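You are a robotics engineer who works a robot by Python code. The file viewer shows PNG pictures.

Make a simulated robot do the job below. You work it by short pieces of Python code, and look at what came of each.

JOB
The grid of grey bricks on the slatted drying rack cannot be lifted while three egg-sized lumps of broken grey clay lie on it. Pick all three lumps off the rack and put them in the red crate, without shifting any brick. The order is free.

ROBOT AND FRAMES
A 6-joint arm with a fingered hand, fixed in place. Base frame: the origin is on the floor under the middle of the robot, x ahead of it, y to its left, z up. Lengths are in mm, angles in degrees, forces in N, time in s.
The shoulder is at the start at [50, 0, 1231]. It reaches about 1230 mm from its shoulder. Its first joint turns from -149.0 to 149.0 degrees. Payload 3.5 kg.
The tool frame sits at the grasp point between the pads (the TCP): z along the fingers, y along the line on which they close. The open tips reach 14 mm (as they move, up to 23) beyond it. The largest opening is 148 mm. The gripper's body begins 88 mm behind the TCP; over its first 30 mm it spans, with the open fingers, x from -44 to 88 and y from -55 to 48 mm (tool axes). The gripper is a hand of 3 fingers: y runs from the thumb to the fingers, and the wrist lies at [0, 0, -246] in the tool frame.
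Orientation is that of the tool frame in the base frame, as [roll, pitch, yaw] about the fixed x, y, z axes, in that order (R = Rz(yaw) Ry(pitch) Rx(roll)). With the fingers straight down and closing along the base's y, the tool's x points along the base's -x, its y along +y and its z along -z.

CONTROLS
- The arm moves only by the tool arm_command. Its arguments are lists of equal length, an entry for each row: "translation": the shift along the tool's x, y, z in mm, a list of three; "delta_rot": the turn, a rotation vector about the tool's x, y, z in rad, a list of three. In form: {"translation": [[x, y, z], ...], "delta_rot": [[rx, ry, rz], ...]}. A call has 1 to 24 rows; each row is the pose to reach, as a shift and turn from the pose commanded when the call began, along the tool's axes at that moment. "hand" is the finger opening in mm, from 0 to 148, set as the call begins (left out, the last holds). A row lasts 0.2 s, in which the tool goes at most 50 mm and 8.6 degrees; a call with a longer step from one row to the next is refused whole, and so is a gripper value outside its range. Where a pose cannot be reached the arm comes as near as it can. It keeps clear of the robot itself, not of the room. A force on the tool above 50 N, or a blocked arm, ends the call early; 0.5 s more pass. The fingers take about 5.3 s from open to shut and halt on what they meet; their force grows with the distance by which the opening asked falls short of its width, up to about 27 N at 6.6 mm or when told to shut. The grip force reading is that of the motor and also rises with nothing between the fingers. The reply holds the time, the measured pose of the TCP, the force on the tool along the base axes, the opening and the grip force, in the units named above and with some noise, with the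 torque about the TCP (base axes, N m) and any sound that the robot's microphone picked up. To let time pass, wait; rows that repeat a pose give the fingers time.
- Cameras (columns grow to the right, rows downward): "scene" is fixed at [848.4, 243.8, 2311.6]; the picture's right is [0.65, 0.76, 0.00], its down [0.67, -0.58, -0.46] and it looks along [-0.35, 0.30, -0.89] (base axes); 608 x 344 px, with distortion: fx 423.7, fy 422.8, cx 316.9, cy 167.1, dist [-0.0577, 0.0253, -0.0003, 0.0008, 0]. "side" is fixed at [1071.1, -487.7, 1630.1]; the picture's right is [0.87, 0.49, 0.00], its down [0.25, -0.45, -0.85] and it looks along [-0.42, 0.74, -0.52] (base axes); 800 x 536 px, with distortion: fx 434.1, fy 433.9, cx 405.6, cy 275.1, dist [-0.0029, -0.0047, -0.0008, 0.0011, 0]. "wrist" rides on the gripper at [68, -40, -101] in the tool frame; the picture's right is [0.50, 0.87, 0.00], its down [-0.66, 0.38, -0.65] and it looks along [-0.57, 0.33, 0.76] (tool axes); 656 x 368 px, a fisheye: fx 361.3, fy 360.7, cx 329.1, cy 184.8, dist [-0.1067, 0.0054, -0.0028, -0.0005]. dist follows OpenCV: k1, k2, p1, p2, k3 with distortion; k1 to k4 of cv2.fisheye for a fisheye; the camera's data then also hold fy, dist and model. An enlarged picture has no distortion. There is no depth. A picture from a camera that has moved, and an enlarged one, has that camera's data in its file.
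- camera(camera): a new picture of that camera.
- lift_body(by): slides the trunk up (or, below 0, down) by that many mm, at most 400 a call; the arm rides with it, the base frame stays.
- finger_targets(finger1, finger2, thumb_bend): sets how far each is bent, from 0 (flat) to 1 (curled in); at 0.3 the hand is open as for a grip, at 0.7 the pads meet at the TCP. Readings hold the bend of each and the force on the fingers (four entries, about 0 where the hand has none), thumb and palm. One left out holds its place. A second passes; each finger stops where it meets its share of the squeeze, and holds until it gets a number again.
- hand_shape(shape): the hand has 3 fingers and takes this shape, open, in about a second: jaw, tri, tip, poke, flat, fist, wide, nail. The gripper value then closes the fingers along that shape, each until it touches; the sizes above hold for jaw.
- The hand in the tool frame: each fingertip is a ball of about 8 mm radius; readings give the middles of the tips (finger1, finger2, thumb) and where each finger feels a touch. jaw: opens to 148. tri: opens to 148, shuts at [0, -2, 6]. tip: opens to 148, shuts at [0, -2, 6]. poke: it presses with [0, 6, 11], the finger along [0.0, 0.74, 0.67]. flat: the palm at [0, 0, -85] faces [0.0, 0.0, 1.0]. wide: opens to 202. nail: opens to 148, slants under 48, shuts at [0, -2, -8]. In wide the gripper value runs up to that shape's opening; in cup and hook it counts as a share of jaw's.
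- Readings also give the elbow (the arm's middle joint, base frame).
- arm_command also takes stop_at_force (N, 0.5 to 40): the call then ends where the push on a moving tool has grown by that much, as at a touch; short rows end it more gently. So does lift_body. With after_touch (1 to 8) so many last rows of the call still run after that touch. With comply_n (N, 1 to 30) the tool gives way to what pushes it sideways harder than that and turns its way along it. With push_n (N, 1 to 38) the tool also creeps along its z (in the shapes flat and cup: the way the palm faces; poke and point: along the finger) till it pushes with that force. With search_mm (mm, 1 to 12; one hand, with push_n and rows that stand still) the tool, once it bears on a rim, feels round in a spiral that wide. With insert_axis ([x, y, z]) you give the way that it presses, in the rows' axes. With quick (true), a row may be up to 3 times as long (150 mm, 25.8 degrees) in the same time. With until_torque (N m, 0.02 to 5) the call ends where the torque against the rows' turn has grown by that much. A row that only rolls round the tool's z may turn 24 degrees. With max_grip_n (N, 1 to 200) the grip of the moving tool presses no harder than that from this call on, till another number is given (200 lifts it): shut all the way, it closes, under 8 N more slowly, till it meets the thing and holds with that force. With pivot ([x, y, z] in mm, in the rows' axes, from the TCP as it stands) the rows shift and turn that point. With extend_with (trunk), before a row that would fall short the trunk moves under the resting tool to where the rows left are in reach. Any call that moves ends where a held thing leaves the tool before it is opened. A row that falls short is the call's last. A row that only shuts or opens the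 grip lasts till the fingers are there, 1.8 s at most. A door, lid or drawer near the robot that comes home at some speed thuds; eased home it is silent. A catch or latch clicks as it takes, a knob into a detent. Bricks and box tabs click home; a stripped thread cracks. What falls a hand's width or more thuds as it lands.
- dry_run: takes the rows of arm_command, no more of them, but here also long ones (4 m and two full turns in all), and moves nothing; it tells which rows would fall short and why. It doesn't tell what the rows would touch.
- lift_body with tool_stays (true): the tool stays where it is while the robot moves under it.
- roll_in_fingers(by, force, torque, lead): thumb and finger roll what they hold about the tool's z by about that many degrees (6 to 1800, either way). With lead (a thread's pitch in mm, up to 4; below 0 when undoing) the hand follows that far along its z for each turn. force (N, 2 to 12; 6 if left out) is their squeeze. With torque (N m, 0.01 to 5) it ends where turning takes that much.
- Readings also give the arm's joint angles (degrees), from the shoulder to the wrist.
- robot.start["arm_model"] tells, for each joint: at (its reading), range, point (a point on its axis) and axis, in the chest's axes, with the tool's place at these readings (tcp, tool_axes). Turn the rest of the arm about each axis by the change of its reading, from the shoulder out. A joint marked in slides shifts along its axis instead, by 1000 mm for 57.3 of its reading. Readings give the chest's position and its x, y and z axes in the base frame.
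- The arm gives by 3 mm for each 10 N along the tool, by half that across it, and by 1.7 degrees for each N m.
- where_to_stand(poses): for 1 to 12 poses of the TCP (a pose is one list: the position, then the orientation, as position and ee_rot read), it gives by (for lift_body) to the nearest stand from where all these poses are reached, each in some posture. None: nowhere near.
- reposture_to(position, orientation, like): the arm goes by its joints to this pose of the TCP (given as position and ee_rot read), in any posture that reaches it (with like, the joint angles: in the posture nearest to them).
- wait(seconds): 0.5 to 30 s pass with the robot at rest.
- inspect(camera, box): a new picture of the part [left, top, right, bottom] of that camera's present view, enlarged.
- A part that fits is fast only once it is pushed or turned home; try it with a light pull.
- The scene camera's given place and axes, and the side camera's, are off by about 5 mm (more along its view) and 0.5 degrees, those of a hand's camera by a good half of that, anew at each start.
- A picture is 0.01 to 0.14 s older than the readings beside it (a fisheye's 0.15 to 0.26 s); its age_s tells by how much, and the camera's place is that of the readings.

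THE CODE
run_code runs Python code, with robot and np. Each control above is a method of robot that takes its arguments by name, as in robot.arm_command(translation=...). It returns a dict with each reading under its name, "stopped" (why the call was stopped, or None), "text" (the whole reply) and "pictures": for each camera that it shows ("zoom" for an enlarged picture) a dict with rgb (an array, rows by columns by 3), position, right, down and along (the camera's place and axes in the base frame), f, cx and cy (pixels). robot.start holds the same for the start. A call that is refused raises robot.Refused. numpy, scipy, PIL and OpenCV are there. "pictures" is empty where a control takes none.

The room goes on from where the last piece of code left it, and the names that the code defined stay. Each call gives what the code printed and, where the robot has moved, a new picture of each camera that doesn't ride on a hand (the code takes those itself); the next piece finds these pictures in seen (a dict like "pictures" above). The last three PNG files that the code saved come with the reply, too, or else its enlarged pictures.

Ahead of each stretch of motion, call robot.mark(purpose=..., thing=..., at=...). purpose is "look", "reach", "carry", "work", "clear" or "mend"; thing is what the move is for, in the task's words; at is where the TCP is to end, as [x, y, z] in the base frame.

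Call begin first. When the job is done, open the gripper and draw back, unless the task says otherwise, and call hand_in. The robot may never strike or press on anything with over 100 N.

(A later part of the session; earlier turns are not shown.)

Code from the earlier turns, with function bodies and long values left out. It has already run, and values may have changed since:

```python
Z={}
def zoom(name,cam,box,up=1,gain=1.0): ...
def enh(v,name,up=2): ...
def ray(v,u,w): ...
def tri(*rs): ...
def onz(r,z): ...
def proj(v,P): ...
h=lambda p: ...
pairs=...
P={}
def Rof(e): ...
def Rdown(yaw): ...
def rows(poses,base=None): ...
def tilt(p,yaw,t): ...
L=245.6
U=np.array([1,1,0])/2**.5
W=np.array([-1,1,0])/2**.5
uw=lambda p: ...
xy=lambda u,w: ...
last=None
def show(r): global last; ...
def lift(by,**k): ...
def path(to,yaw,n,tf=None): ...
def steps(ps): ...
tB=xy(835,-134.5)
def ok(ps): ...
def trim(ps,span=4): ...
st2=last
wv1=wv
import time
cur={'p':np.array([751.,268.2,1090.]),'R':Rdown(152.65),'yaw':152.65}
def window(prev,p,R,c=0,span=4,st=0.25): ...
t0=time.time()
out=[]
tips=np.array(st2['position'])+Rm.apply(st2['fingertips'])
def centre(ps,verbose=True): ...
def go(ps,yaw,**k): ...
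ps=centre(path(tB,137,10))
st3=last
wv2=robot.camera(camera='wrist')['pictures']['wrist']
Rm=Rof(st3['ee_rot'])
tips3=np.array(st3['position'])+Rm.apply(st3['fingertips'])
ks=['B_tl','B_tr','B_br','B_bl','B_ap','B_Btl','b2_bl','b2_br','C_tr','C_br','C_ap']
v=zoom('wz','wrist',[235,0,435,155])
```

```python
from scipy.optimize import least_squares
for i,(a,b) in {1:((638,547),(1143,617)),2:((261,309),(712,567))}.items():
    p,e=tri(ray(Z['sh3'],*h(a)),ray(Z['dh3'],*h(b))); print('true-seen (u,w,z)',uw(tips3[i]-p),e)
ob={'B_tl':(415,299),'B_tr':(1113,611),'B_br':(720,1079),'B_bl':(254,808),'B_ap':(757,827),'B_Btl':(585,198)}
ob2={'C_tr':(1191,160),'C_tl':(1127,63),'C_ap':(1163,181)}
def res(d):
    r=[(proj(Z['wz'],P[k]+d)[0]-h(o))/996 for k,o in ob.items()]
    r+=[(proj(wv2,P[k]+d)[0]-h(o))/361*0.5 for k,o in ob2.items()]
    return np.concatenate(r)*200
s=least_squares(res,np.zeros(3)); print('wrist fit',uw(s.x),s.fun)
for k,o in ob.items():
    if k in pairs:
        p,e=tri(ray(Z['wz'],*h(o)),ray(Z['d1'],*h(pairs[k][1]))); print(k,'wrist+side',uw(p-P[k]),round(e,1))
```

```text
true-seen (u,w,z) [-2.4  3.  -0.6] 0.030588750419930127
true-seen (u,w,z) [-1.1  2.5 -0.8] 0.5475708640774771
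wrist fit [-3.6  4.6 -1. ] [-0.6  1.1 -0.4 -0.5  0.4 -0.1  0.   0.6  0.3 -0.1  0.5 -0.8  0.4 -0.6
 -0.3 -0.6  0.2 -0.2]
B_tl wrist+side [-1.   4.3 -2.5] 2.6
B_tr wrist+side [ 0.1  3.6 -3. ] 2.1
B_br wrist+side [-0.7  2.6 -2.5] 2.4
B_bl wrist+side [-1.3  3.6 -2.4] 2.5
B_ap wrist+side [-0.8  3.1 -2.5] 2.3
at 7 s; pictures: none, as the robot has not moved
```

```python
cur={'p':np.array([685.6,495.4,1090.2]),'R':Rdown(137),'yaw':137}
tB=xy(836,-126.5)
robot.mark(purpose='reach',thing='first lump of clay',at=[*tB.tolist(),1009])
go(centre(path(tB,137,2)),137,hand=104)
lift(1009-last['position'][2],stop_at_force=5)
if not last['stopped']:
    r=robot.arm_command(translation=[[0,0,0]],delta_rot=[[0,0,0]],hand=0,max_grip_n=15); show(r); print(r['text'])
wv=robot.camera(camera='wrist')['pictures']['wrist']; enh(wv,'w3')
v=zoom('dh4','side',[385,215,510,315]);enh(v,'dh4')
```

```text
centres [(-0.7, 5.1), (-0.65, 5.0)]
{'stopped': None, 'time': 8.2, 'position': [681.7, 501.3, 1089.8], 'ee_rot': [-179.8, -0.1, 136.9], 'wrist_force': [0.1, -1.0, 0.5], 'opening': 98.1, 'finger_force': 0.1, 'finger forces': [0.0, 0.1, 0.0, 0.0, 0.1, 0.0], 'fingertips': [[48.0, 27.1, 7.7], [-47.3, 27.6, 6.8], [0.0, -56.5, 5.8]], 'trunk travel left (down, up)': [-851.0, 119.0]}
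{'stopped': None, 'time': 13.7, 'position': [680.6, 501.8, 1009.3], 'ee_rot': [-179.8, -0.1, 136.9], 'wrist_force': [-0.4, 0.4, -0.9], 'opening': 102.3, 'finger_force': 0.1, 'finger forces': [0.0, 0.0, 0.1, 0.0, 0.0, 0.1], 'fingertips': [[52.3, 29.9, 5.5], [-52.6, 29.7, 5.7], [-0.6, -60.7, 5.1]], 'trunk travel left (down, up)': [-770.0, 200.0]}
{'stopped': None, 'time': 16.5, 'position': [681.0, 501.9, 1009.2], 'ee_rot': [-179.8, -0.1, 136.9], 'wrist_force': [0.0, 0.1, 0.5], 'opening': 51.1, 'finger_force': 15.0, 'finger forces': [11.5, 10.7, 0.1, 0.0, 11.1, 0.1], 'fingertips': [[27.3, 15.0, 4.9], [-30.0, 17.2, 5.3], [0.1, -31.4, 4.6]], 'trunk travel left (down, up)': [-770.0, 200.0]}
time: 16.5
position: [681.0, 501.9, 1009.2]
ee_rot: [-179.8, -0.1, 136.9]
wrist_force: [0.0, 0.1, 0.5]
mean force: [-0.12, -0.14, -0.02]
moment: [-0.03, -0.03, 0.01]
opening: 51.1
finger_force: 15.0
shape: jaw
bend: [0.58, 0.56, 0.57]
finger forces: [11.5, 10.7, 0.1, 0.0, 11.1, 0.1]
fingertips: [[27.3, 15.0, 4.9], [-30.0, 17.2, 5.3], [0.1, -31.4, 4.6]]
touch: [[21.7, 14.2, 3.6], [-24.9, 16.4, 4.2], [0.0, -25.5, 3.5]]
joint angles: [-38.4, 0.0, 9.9, 11.1, 0.1, -90.2, -8.4]
elbow: [605.6, 441.9, 1254.9]
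joints allow a turn about the tool's z of: [180.0, -160.0]
trunk travel left (down, up): [-770.0, 200.0]
chest position: [-0.6, 0.2, 1255.0]
chest axes: [[1.0, 0.0, -0.0001], [0.0, 1.0, -0.0002], [0.0001, 0.0002, 1.0]]
dh4 (538, 800, 3) 2332.2 175.0 322.9
at 17 s; pictures: scene, side, w3.png, dh4.png
```

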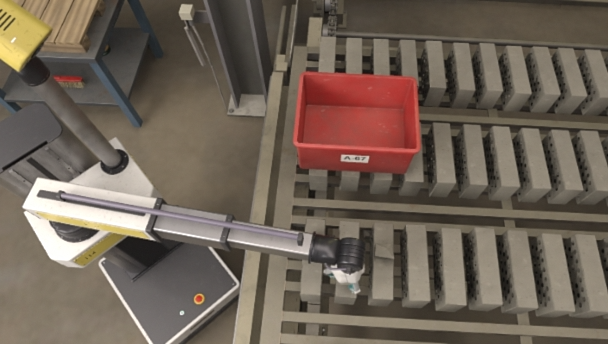

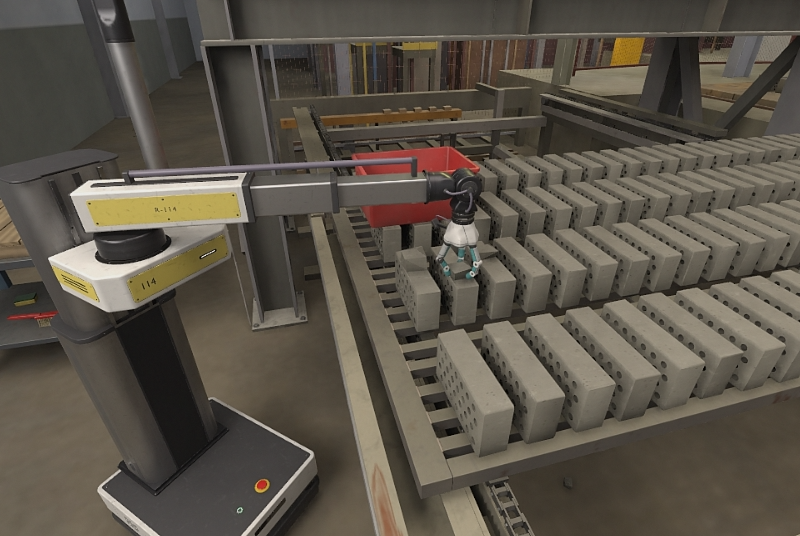

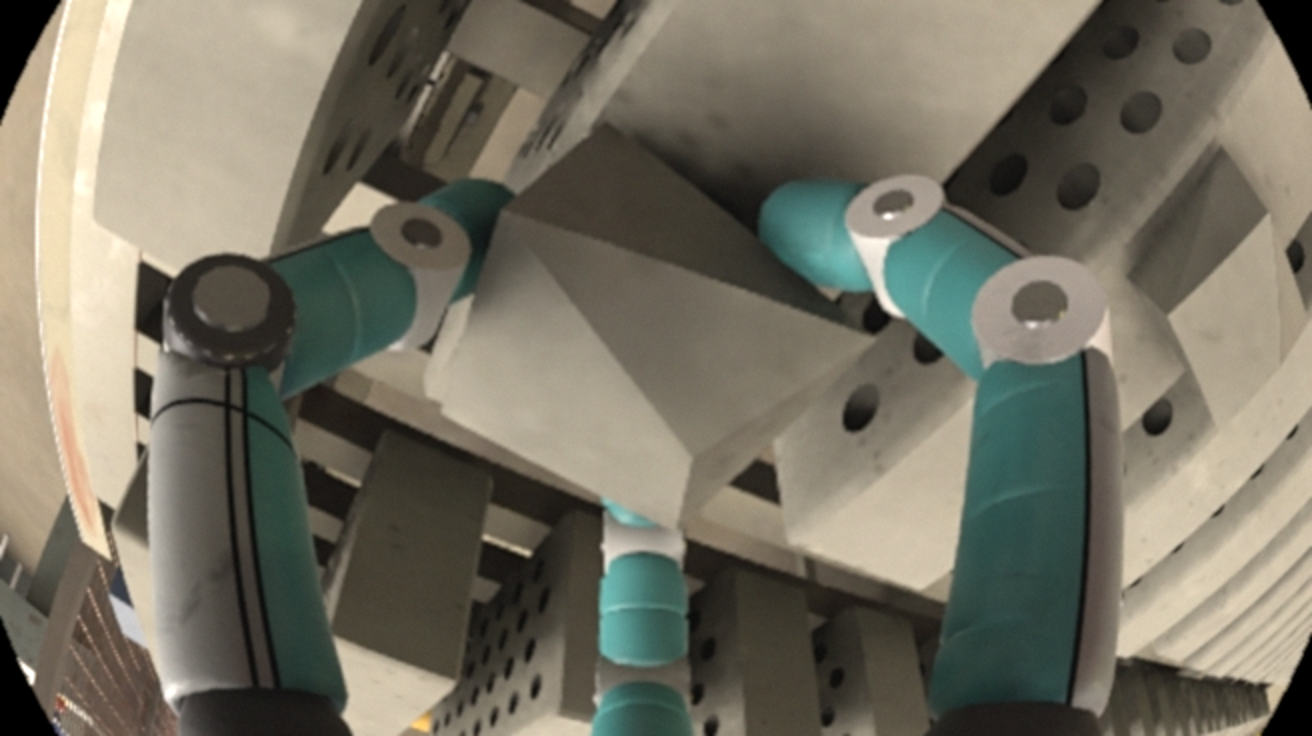

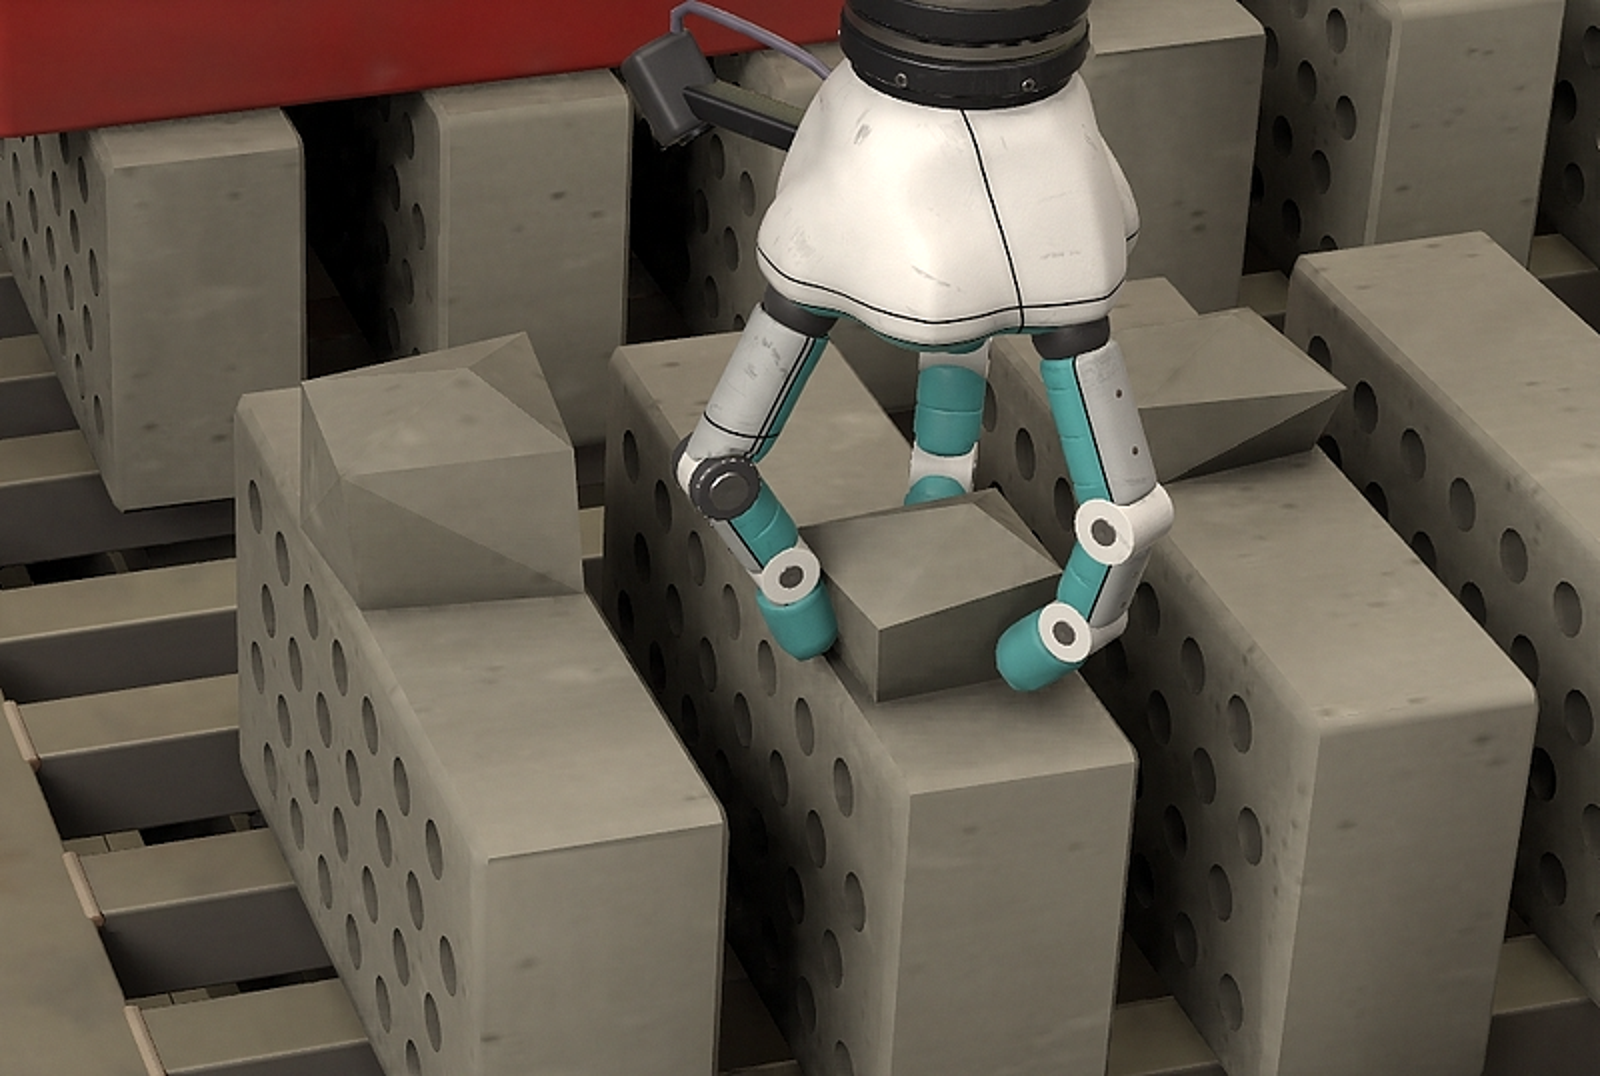

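```python
dB=xy(920,365)
robot.mark(purpose='carry',thing='first lump of clay',at=[*dB.tolist(),1014])
lift(198)
print(last['text'])
wv=robot.camera(camera='wrist')['pictures']['wrist']; enh(wv,'w3',1)
print(cur)
def arc(T,s0):
    # tilt rises smoothly to T at share s0 of the way and is back at 0 at the end
    x0=np.arccos(1-2*s0)/np.pi
    return lambda x,s: T*np.sin(np.pi/2*(x/x0 if x<x0 else (1-x)/(1-x0)))**2
def clear(ps,pts):
    m=[]
    for p,R in ps:
        Q=p+R.apply(pts); q=np.array([uw(a) for a in Q])
        m.append((round(uw(p)[1]),round(q[:,2].min())))
    return m
lumppts=np.array([[x,y,22] for x in(-28,28) for y in (-28,40)]+[[0,-40,13]])
ps=path(dB,135,22,arc(30,(230+126.5)/(365+126.5)))
print(steps(ps)); print(clear(ps,lumppts))
```

```text
{'stopped': None, 'time': 19.3, 'position': [681.2, 501.4, 1208.1], 'ee_rot': [-179.8, -0.1, 136.9], 'wrist_force': [-1.0, 1.1, -1.9], 'opening': 48.9, 'finger_force': 15.1, 'finger forces': [13.5, 12.9, 0.0, 0.0, 7.1, 0.0], 'fingertips': [[26.6, 14.5, 4.8], [-28.3, 16.3, 5.5], [0.4, -27.4, 4.1]], 'trunk travel left (down, up)': [-968.0, 2.0]}
time: 19.3
position: [681.2, 501.4, 1208.1]
ee_rot: [-179.8, -0.1, 136.9]
wrist_force: [-1.0, 1.1, -1.9]
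moment: [0.04, 0.03, 0.0]
opening: 48.9
finger_force: 15.1
shape: jaw
bend: [0.59, 0.57, 0.58]
finger forces: [13.5, 12.9, 0.0, 0.0, 7.1, 0.0]
fingertips: [[26.6, 14.5, 4.8], [-28.3, 16.3, 5.5], [0.4, -27.4, 4.1]]
touch: [[21.1, 13.4, 3.3], [-23.5, 16.0, 3.0], [0.1, -22.1, 1.3]]
joint angles: [-38.4, 0.0, 9.9, 11.1, 0.1, -90.2, -8.5]
elbow: [604.7, 438.3, 1452.7]
trunk travel left (down, up): [-968.0, 2.0]
chest position: [0.9, 1.1, 1452.7]
chest axes: [[1.0, 0.0, -0.0002], [0.0, 1.0, -0.0003], [0.0002, 0.0003, 1.0]]
{'p': array([ 680.6,  501.7, 1206.8]), 'R': Rotation.from_matrix(array([[-0.7,  0.7,  0. ],
                            [ 0.7,  0.7,  0. ],
                            [ 0. ,  0. , -1. ]])), 'yaw': 137}
(np.float64(35.75467884427375), np.float64(5.995021308189512))
[(-124, 1185), (-117, 1184), (-104, 1183), (-87, 1183), (-66, 1183), (-42, 1184), (-14, 1186), (17, 1189), (50, 1192), (84, 1195), (119, 1198), (154, 1201), (188, 1203), (221, 1203), (252, 1202), (280, 1197), (305, 1190), (326, 1185), (343, 1182), (355, 1183), (362, 1184), (365, 1185)]
at 19 s; pictures: scene, side, w3.png
```

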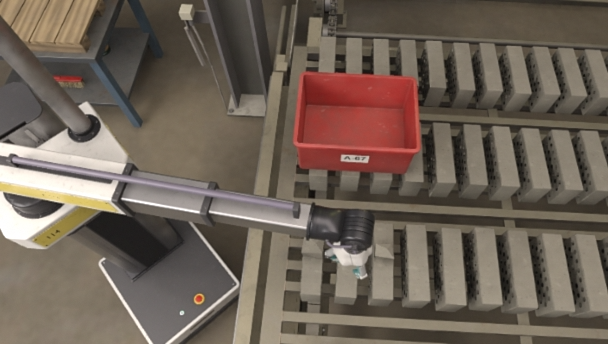

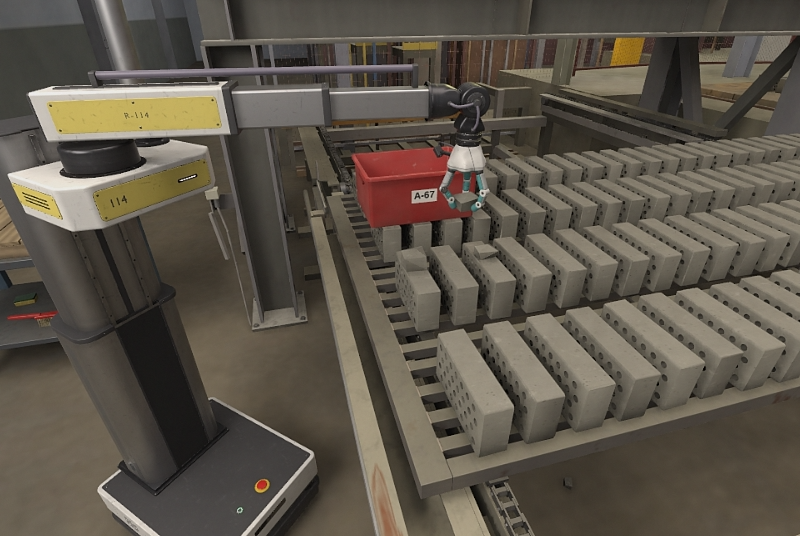

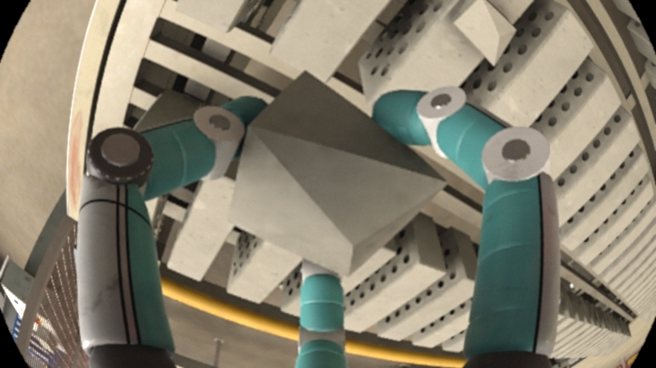

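```python
v=zoom('dh5','side',[425,160,505,225]);enh(v,'dh5',1)
r=robot.camera(camera='wrist'); print(r['text']); enh(r['pictures']['wrist'],'w3')
ps=centre(path(dB,135,18,arc(30,(230+126.5)/(365+126.5)))); print(steps(ps))
```

```text
dh5 (538, 800, 3) 3592.5 -91.1 952.2
taken
centres [(-0.15, 5.0), (-0.2, 5.0), (0.15, 5.0), (0.05, 5.1), (0.9, 5.2), (0.85, 5.2), (0.7, 5.4), (0.2, 5.5), (0.75, 5.6), (0.35, 5.7), (0.4, 5.8), (0.0, 5.7), (-0.55, 5.6), (-1.45, 5.5), (-1.1, 5.2), (-1.7, 5.1), (-1.35, 5.0), (-1.1, 5.0)]
(np.float64(43.70630494254103), np.float64(7.284959580637054))
at 19 s; pictures: scene, side, dh5.png, w3.png
```

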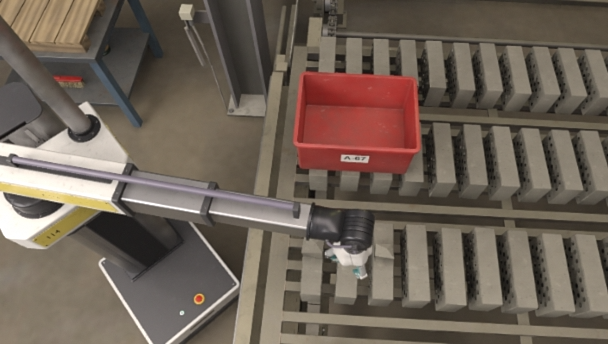

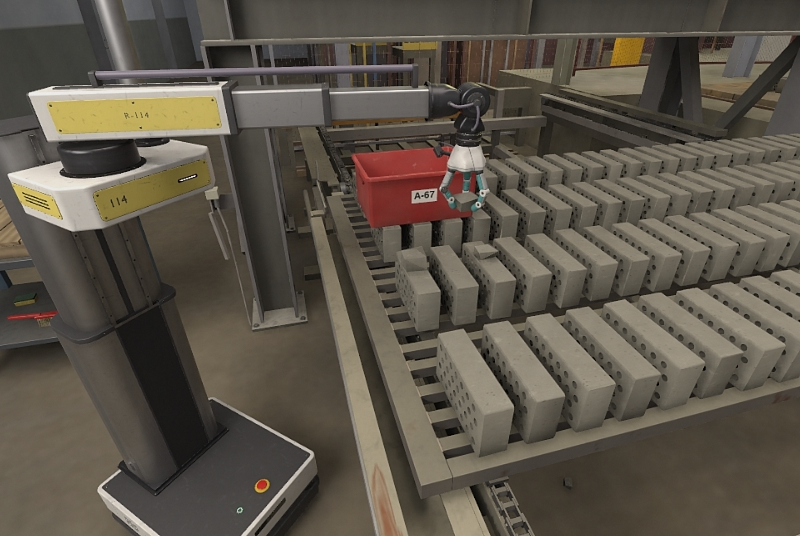

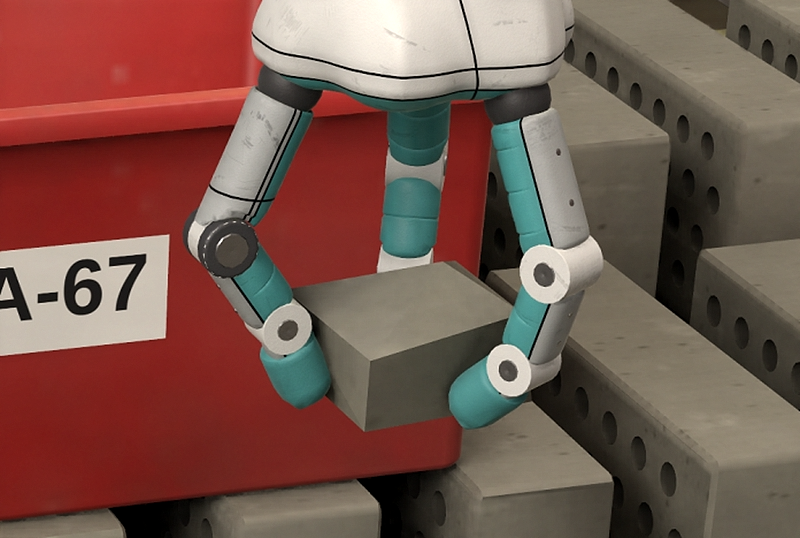

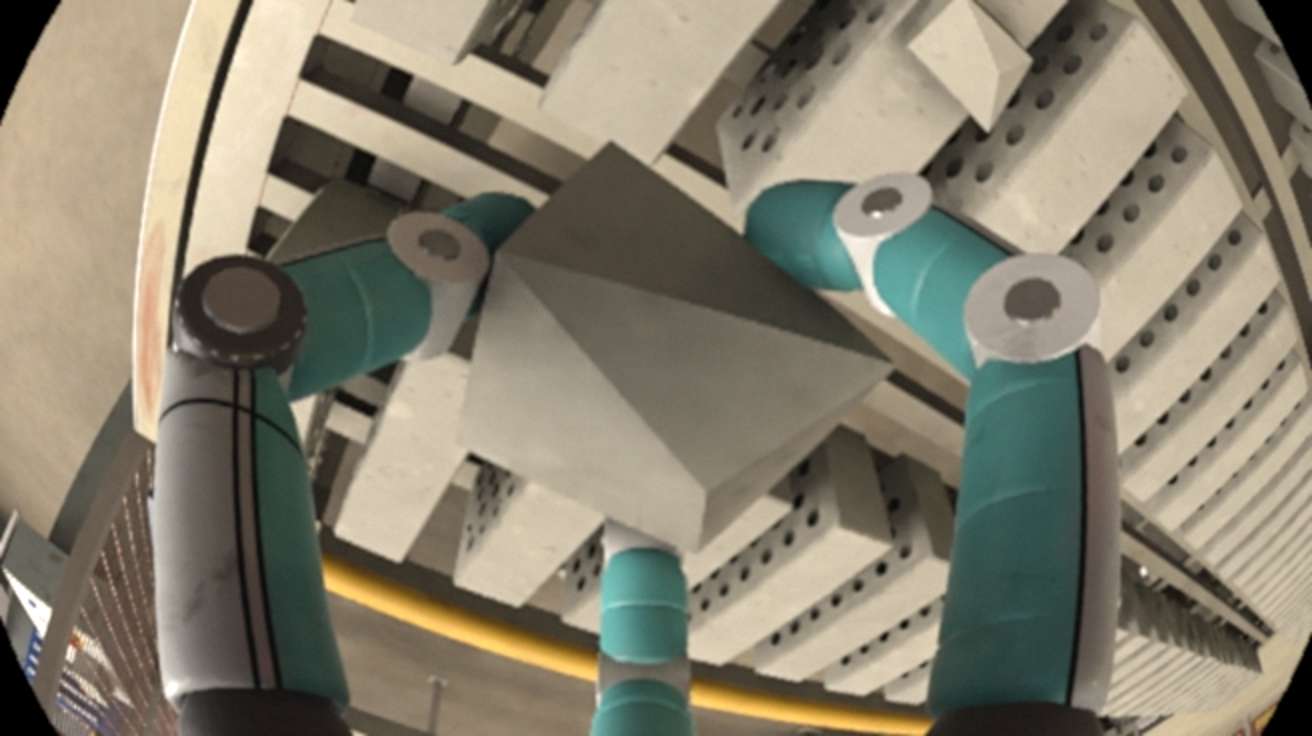

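```python
robot.mark(purpose='carry',thing='first lump of clay',at=[*dB.tolist(),1014])
go(ps,135); st5=last
wv5=robot.camera(camera='wrist')['pictures']['wrist']; enh(wv5,'w5')
v=zoom('dh6','side',[300,50,540,240]);enh(v,'dh6',1)
```

```text
{'stopped': None, 'time': 22.5, 'position': [440.2, 845.4, 1230.5], 'ee_rot': [156.5, -8.3, 136.9], 'wrist_force': [0.5, -0.5, -1.3], 'opening': 48.4, 'finger_force': 14.3, 'finger forces': [14.4, 13.9, 0.0, 0.0, 5.0, 0.0], 'fingertips': [[25.3, 15.0, 4.8], [-27.6, 16.5, 4.9], [0.4, -27.4, 4.1]], 'trunk travel left (down, up)': [-968.0, 2.0]}
time: 22.5
position: [440.2, 845.4, 1230.5]
ee_rot: [156.5, -8.3, 136.9]
wrist_force: [0.5, -0.5, -1.3]
moment: [0.04, 0.01, 0.03]
opening: 48.4
finger_force: 14.3
shape: jaw
bend: [0.59, 0.57, 0.58]
finger forces: [14.4, 13.9, 0.0, 0.0, 5.0, 0.0]
fingertips: [[25.3, 15.0, 4.8], [-27.6, 16.5, 4.9], [0.4, -27.4, 4.1]]
touch: [[21.2, 13.1, 2.8], [-24.4, 16.2, 2.4], [0.2, -21.7, 1.6]]
joint angles: [-65.3, 0.0, 10.5, 11.7, -0.1, -65.2, 20.3]
elbow: [354.6, 662.5, 1453.8]
out of reach, approached as far as the arm can: row 14 (row 14: the arm can't take that pose from this posture; short by 22.0 mm and 4.0 degrees)
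joints allow a turn about the tool's z of: [150.0, -190.0]
trunk travel left (down, up): [-968.0, 2.0]
chest position: [0.8, 0.8, 1453.0]
chest axes: [[1.0, 0.0, -0.0001], [0.0, 1.0, 0.0], [0.0001, 0.0, 1.0]]
Traceback (most recent call last):
  File "code19", line 3, in <module>
    go(ps,135); st5=last
    ~~^^^^^^^^
  File "code13", line 26, in go
    print(r['text']); raise RuntimeError('stopped')
                      ^^^^^^^^^^^^^^^^^^^^^^^^^^^^^
RuntimeError: stopped
at 22 s; pictures: scene, side
```

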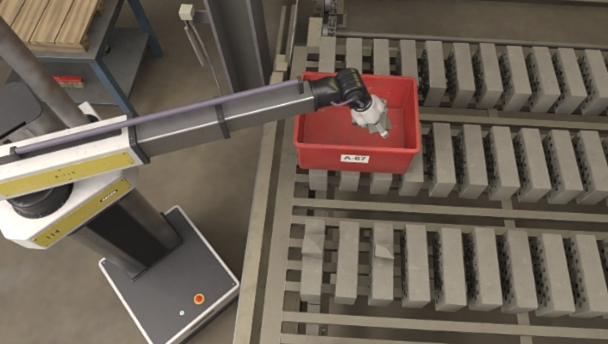

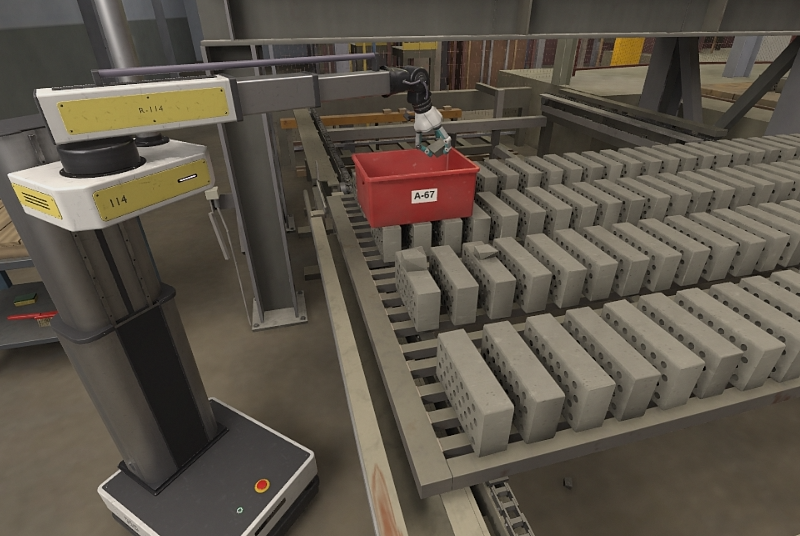

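```python
cur={'p':np.array(last['position']),'R':Rof(last['ee_rot']),'yaw':135.3}
t0_=np.degrees(np.arccos(-cur['R'].apply([0,0,1])[2])); print(t0_,np.degrees((cur['R'].inv()*tilt(cur['p'],135.3,t0_)).magnitude()))
z0=cur['p'][2]-L*(1-np.cos(np.radians(t0_)))
ps=[]
for i in range(1,7):
    s=(1-np.cos(np.pi*i/6))/2; q=cur['p'][:2]*(1-s)+dB*s; t=t0_*(1-s)
    ps.append((np.array([*q,z0+L*(1-np.cos(np.radians(t)))]),tilt(q,135,t)))
print(steps(ps))
robot.mark(purpose='carry',thing='first lump of clay',at=[*dB.tolist(),1014])
go(centre(ps),135); st5=last
wv5=robot.camera(camera='wrist')['pictures']['wrist']; enh(wv5,'w5')
v=zoom('dh6','side',[220,40,520,240]);enh(v,'dh6',2)
```

```text
24.844068332749814 0.1343456394314562
(np.float64(21.051842157038323), np.float64(6.217143277443521))
centres [(-0.7, 5.7), (-1.3, 5.3), (-1.15, 5.2), (-1.35, 5.1), (-1.0, 5.0), (-1.15, 5.0)]
{'stopped': None, 'time': 24.2, 'position': [391.1, 909.9, 1206.4], 'ee_rot': [-179.9, 0.0, 135.0], 'wrist_force': [0.7, 0.5, -1.2], 'opening': 47.7, 'finger_force': 15.1, 'finger forces': [15.1, 14.7, 0.0, 0.0, 4.1, 0.0], 'fingertips': [[25.3, 15.0, 4.8], [-27.6, 16.5, 4.9], [-0.5, -27.5, 5.1]], 'trunk travel left (down, up)': [-968.0, 2.0]}
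dh6 (538, 800, 3) 1155.2 495.7 628.9
at 24 s; pictures: scene, side, w5.png, dh6.png
```

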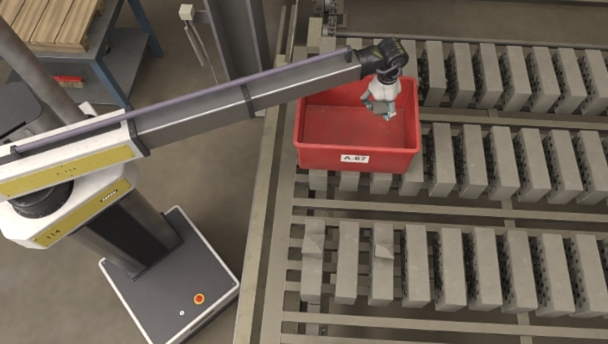

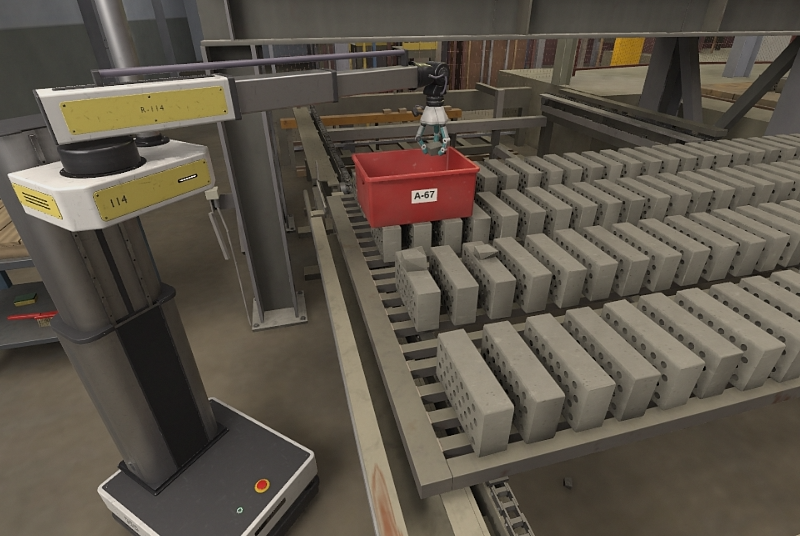

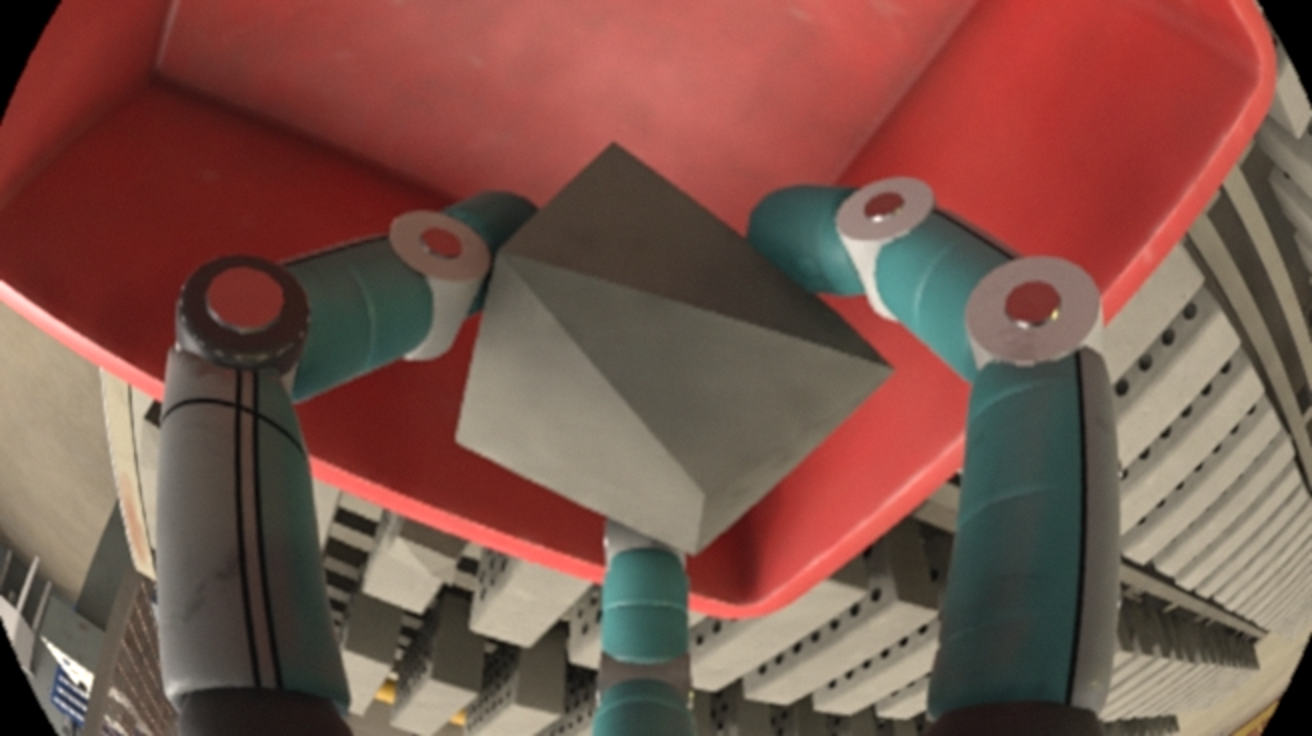

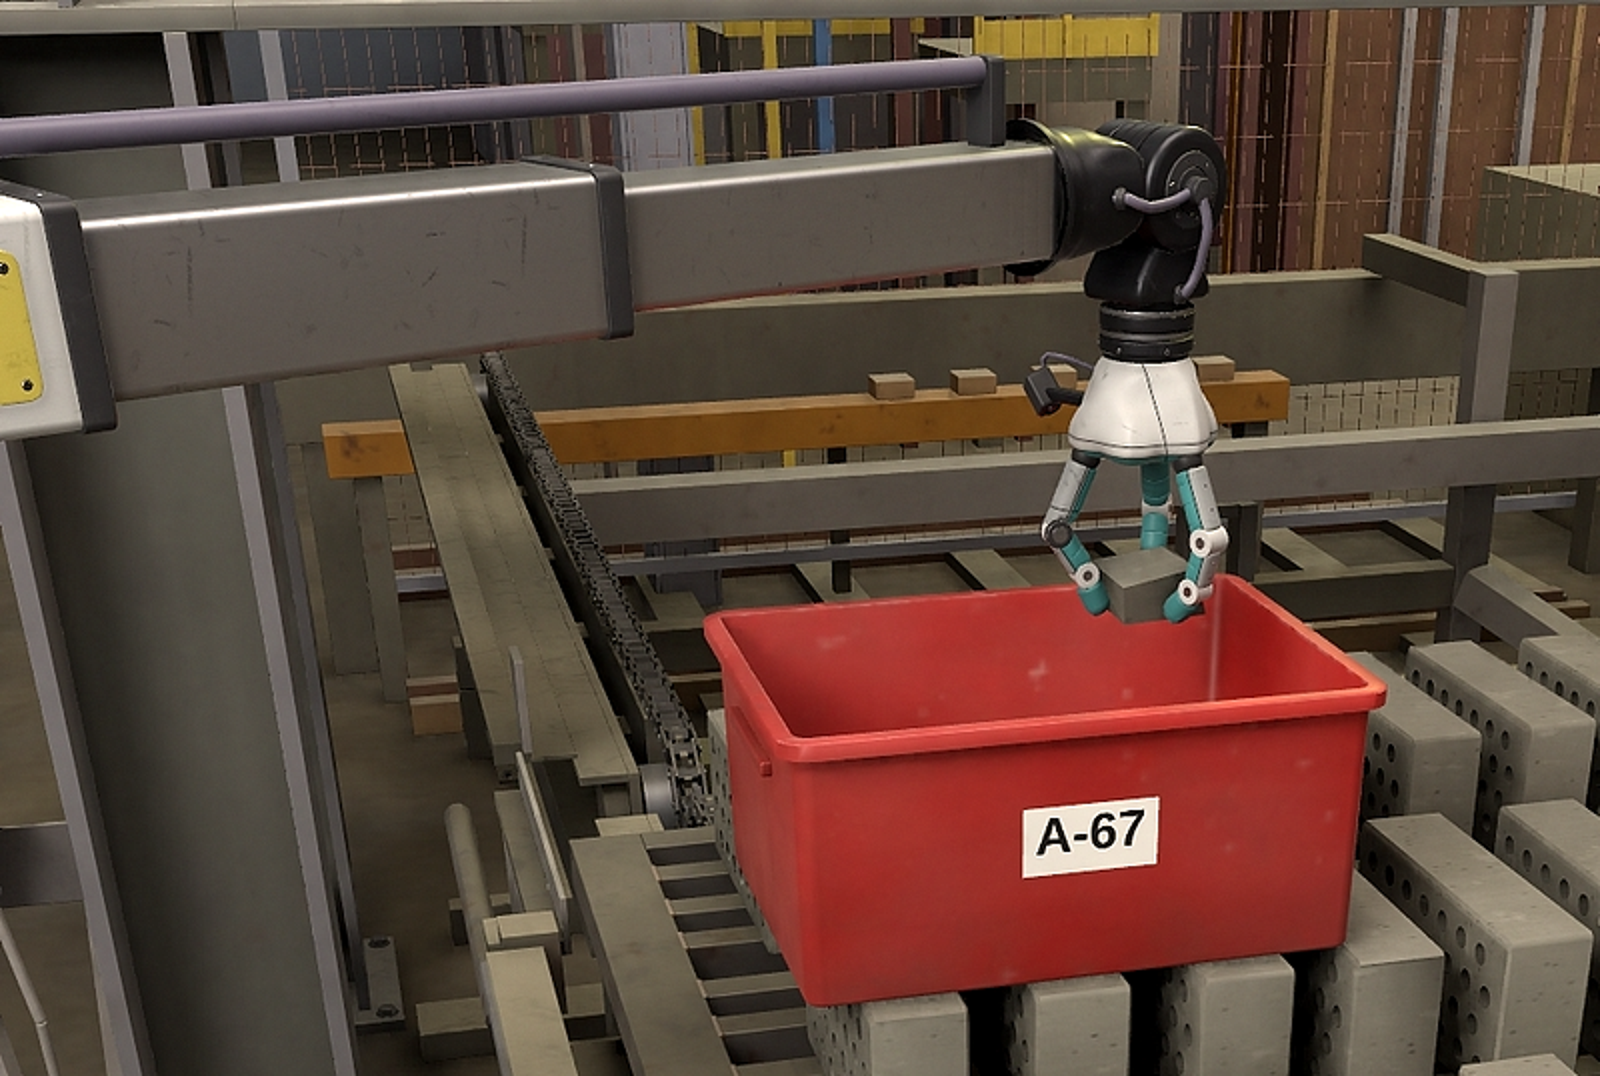

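```python
robot.mark(purpose='carry',thing='first lump of clay',at=[*dB.tolist(),1011])
lift(1032-last['position'][2])
assert not last['stopped']
lift(-27,stop_at_force=3)
print(last['text'])
wv=robot.camera(camera='wrist')['pictures']['wrist']; enh(wv,'w5',1)
```

```text
{'stopped': None, 'time': 26.7, 'position': [391.5, 910.6, 1033.1], 'ee_rot': [-180.0, 0.0, 135.0], 'wrist_force': [0.5, -0.3, -1.6], 'opening': 48.2, 'finger_force': 14.7, 'finger forces': [15.0, 14.6, 0.0, 0.0, 3.2, 0.0], 'fingertips': [[25.3, 15.0, 4.8], [-27.6, 16.5, 4.9], [0.7, -28.2, 4.3]], 'trunk travel left (down, up)': [-794.0, 176.0]}
{'stopped': 'the force on the tool changed by as much as was asked; the commanded pose is now the measured one', 'time': 29.2, 'position': [392.7, 909.7, 1008.2], 'ee_rot': [-180.0, 0.0, 135.0], 'wrist_force': [-0.4, -0.1, -1.9], 'opening': 48.0, 'finger_force': 15.2, 'finger forces': [14.8, 14.8, 0.0, 0.0, 2.9, 0.1], 'fingertips': [[25.3, 15.0, 4.8], [-29.5, 17.3, 4.8], [0.1, -26.9, 5.2]], 'trunk travel left (down, up)': [-769.0, 201.0]}
time: 29.2
position: [392.7, 909.7, 1008.2]
ee_rot: [-180.0, 0.0, 135.0]
wrist_force: [-0.4, -0.1, -1.9]
moment: [-0.01, 0.0, -0.02]
opening: 48.0
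finger_force: 15.2
shape: jaw
bend: [0.59, 0.57, 0.58]
finger forces: [14.8, 14.8, 0.0, 0.0, 2.9, 0.1]
fingertips: [[25.3, 15.0, 4.8], [-29.5, 17.3, 4.8], [0.1, -26.9, 5.2]]
touch: [[20.5, 14.7, 3.4], [-23.1, 17.1, 2.9], [0.7, -20.7, 3.0]]
joint angles: [-69.4, 0.0, 14.7, 15.8, 0.1, -90.0, 24.4]
elbow: [354.6, 815.6, 1255.4]
trunk travel left (down, up): [-769.0, 201.0]
chest position: [0.4, -0.1, 1253.5]
chest axes: [[1.0, 0.0, 0.0], [0.0, 1.0, -0.0002], [0.0, 0.0002, 1.0]]
stopped: the force on the tool changed by as much as was asked; the commanded pose is now the measured one
at 29 s; pictures: scene, side, w5.png
```

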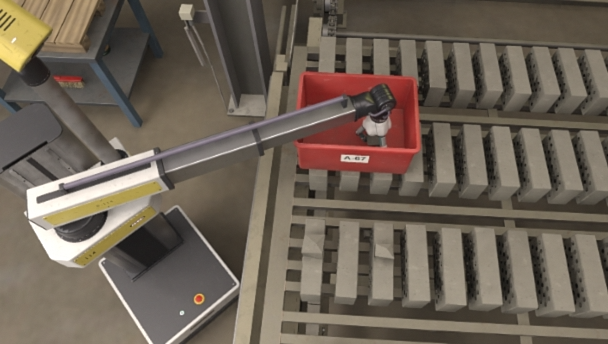

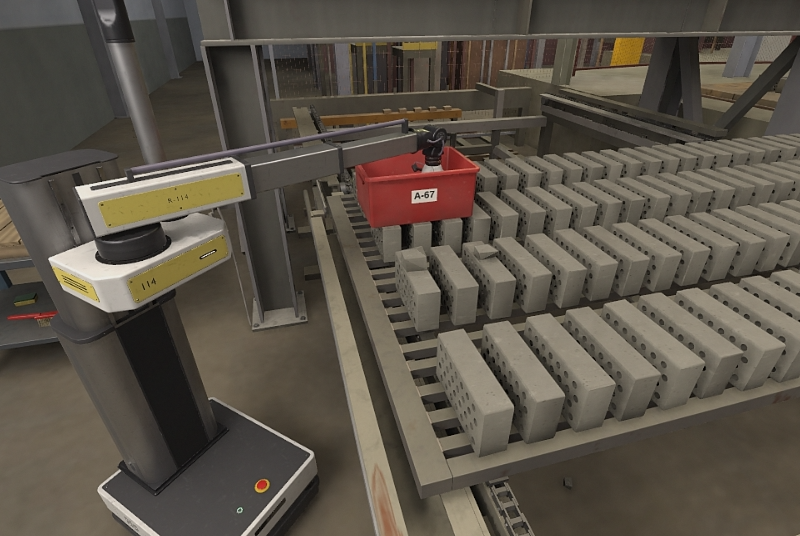

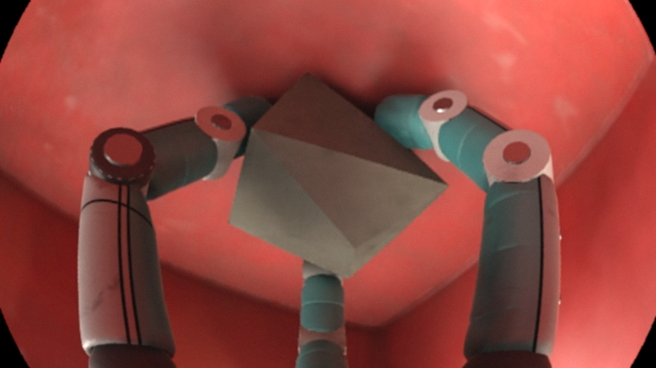

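```python
robot.mark(purpose='clear',thing='first lump of clay',at=[*dB.tolist(),1208])
r=robot.arm_command(translation=[[0,0,0]],delta_rot=[[0,0,0]],hand=100); show(r)
assert r['opening']>75 and max(r['finger forces'])<1
lift(200); st6=last
wv6=robot.camera(camera='wrist')['pictures']['wrist']; enh(wv6,'w6')
print(tri(ray(wv5,*h((752,604))),ray(Z['dc'],*h((1404,333)))))
print(tri(ray(wv5,*h((752,604))),ray(Z['sc'],*h((916,491)))))
print('foot tri',tri(ray(Z['sc'],*h((285,599))),ray(Z['dc'],*h((340,950)))),tri(ray(Z['sc'],*h((848,629))),ray(Z['dc'],*h((1352,834)))))
for z in (1160,1167,1175):
    print(z,[uw(onz(ray(wv5,*h(q)),z)) for q in [(450,510),(100,352),(880,495),(1200,190)]])
```

```text
{'stopped': None, 'time': 31.3, 'position': [393.0, 909.8, 1008.3], 'ee_rot': [-180.0, 0.0, 135.0], 'wrist_force': [0.3, 0.4, 0.3], 'opening': 105.6, 'finger_force': 0.1, 'finger forces': [0.1, 0.7, 0.0, 0.1, 0.0, 0.1], 'fingertips': [[52.9, 30.0, 7.0], [-52.9, 30.1, 6.0], [0.1, -59.1, 5.3]], 'trunk travel left (down, up)': [-769.0, 201.0]}
{'stopped': None, 'time': 34.1, 'position': [391.9, 909.8, 1207.9], 'ee_rot': [-180.0, 0.0, 135.0], 'wrist_force': [-0.5, 0.0, 0.3], 'opening': 99.8, 'finger_force': 0.1, 'finger forces': [0.0, 0.0, 0.0, 0.0, 0.0, 0.0], 'fingertips': [[51.6, 28.9, 6.2], [-49.7, 29.7, 5.7], [0.1, -59.1, 5.3]], 'trunk travel left (down, up)': [-969.0, 1.0]}
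(array([ 560.1,  906.1, 1169.7]), np.float64(4.841010333021032))
(array([ 557.7,  904.6, 1166.5]), np.float64(0.607726934321557))
foot tri (array([304.2, 641.9, 995.1]), np.float64(1.2991422687906022)) (array([558.5, 899.1, 994.8]), np.float64(3.7557778391308156))
1160 [array([ 914.2,  234.3, 1160. ]), array([ 759.5,  229.2, 1160. ]), array([1037.7,  315.3, 1160. ]), array([1049.1,  468.9, 1160. ])]
1167 [array([ 912.6,  243.9, 1167. ]), array([ 765.3,  239. , 1167. ]), array([1030.3,  321.1, 1167. ]), array([1041.1,  467.4, 1167. ])]
1175 [array([ 910.9,  254.8, 1175. ]), array([ 771.9,  250.2, 1175. ]), array([1021.8,  327.6, 1175. ]), array([1032.1,  465.6, 1175. ])]
at 34 s; pictures: scene, side, w6.png
```

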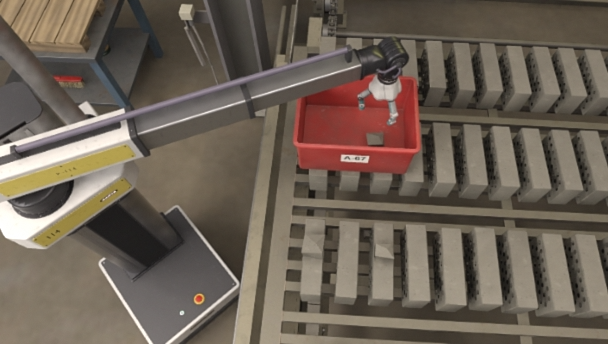

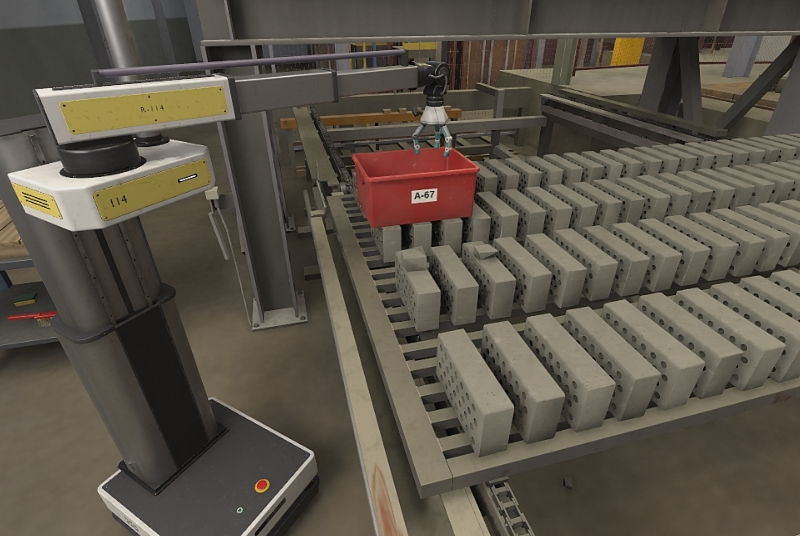

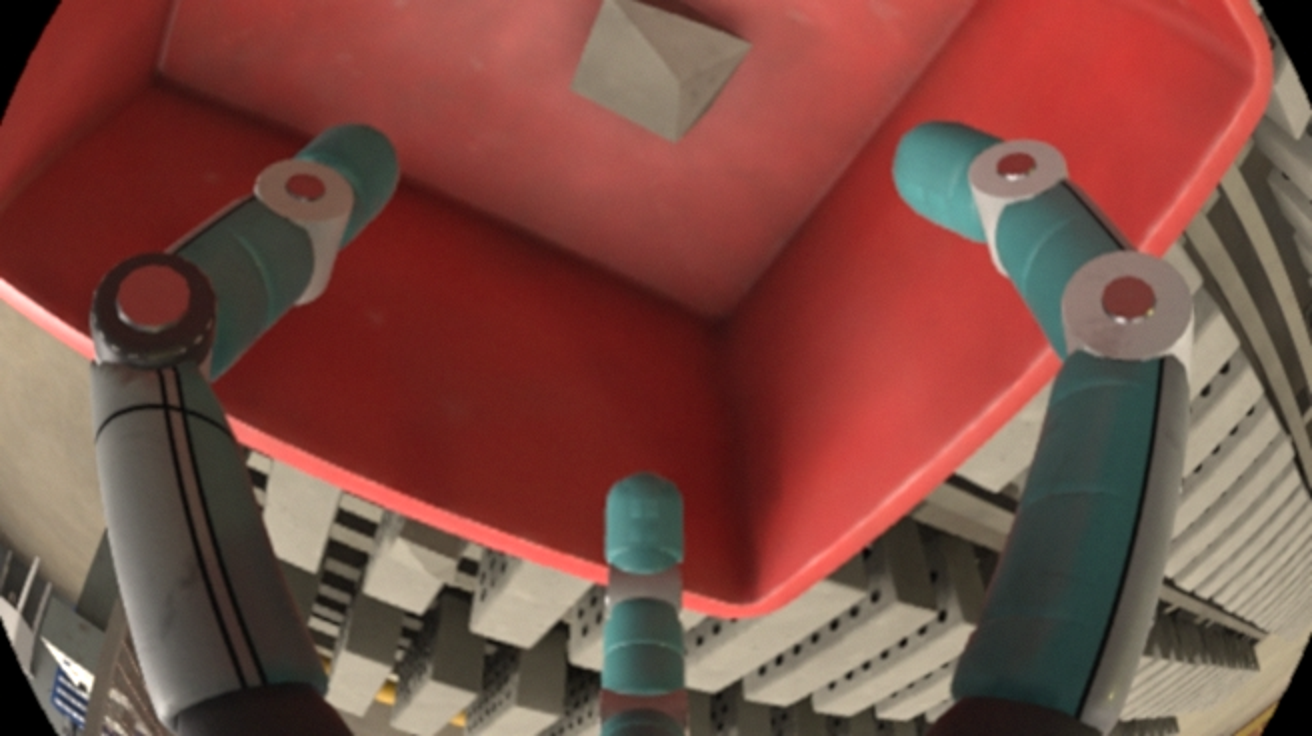

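```python
def path2(to,yaw):
    wts=np.array([0.22,0.6,0.9,1,1,1,1,1,1,0.9,0.6,0.22]); S=np.cumsum(wts)/wts.sum()
    return [(np.array([*(cur['p'][:2]*(1-s)+np.array(to)*s),cur['p'][2]]),Rdown(cur['yaw']*(1-s)+yaw*s)) for s in S]
def sync():
    cur.update(p=np.array(last['position'],float),R=Rof(last['ee_rot']),yaw=last['ee_rot'][2])
sync()
tC=xy(949.5,-39)
ps=centre(path2(tC,134)); print(steps(ps))
robot.mark(purpose='reach',thing='second lump of clay',at=[*tC.tolist(),1006])
go(ps,134)
lift(1050-last['position'][2]); st7=last
wv7=robot.camera(camera='wrist')['pictures']['wrist']; enh(wv7,'w7')
off=U*-3+W*4+[0,0,-2]
ks=['C_tl','C_tr','C_br','C_bl','C_ap','C_Btl']
for k,q in zip(ks,proj(wv7,np.array([P[k]+off for k in ks]))*2+.5): print(k,q)
```

```text
centres [(-0.15, 5.0), (-0.3, 5.0), (0.45, 5.0), (0.4, 5.0), (1.55, 5.0), (1.6, 5.0), (1.55, 5.0), (1.1, 5.0), (1.65, 5.0), (1.4, 5.0), (1.45, 5.0), (1.1, 5.0)]
(np.float64(43.05045075132741), np.float64(0.10593220338984848))
{'stopped': None, 'time': 36.9, 'position': [699.3, 644.3, 1209.0], 'ee_rot': [-179.9, 0.0, 134.1], 'wrist_force': [0.3, 0.2, 0.1], 'opening': 99.8, 'finger_force': 0.0, 'finger forces': [0.0, 0.0, 0.0, 0.0, 0.0, 0.1], 'fingertips': [[51.6, 28.9, 6.2], [-49.7, 29.7, 5.7], [0.1, -59.1, 5.3]], 'trunk travel left (down, up)': [-969.0, 1.0]}
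{'stopped': None, 'time': 39.0, 'position': [699.3, 644.3, 1049.3], 'ee_rot': [-179.9, 0.0, 134.1], 'wrist_force': [-0.2, -0.3, -0.6], 'opening': 99.8, 'finger_force': 0.1, 'finger forces': [0.1, 0.1, 0.1, 0.0, 0.0, 0.0], 'fingertips': [[51.6, 28.9, 6.2], [-49.7, 29.7, 5.7], [0.1, -59.1, 5.3]], 'trunk travel left (down, up)': [-810.0, 160.0]}
C_tl [602.6 126.3]
C_tr [805.6 232.9]
C_br [730.2 375.3]
C_bl [519.5 259.5]
C_ap [707.  292.8]
C_Btl [638.8  69.2]
at 39 s; pictures: scene, side, w7.png
```

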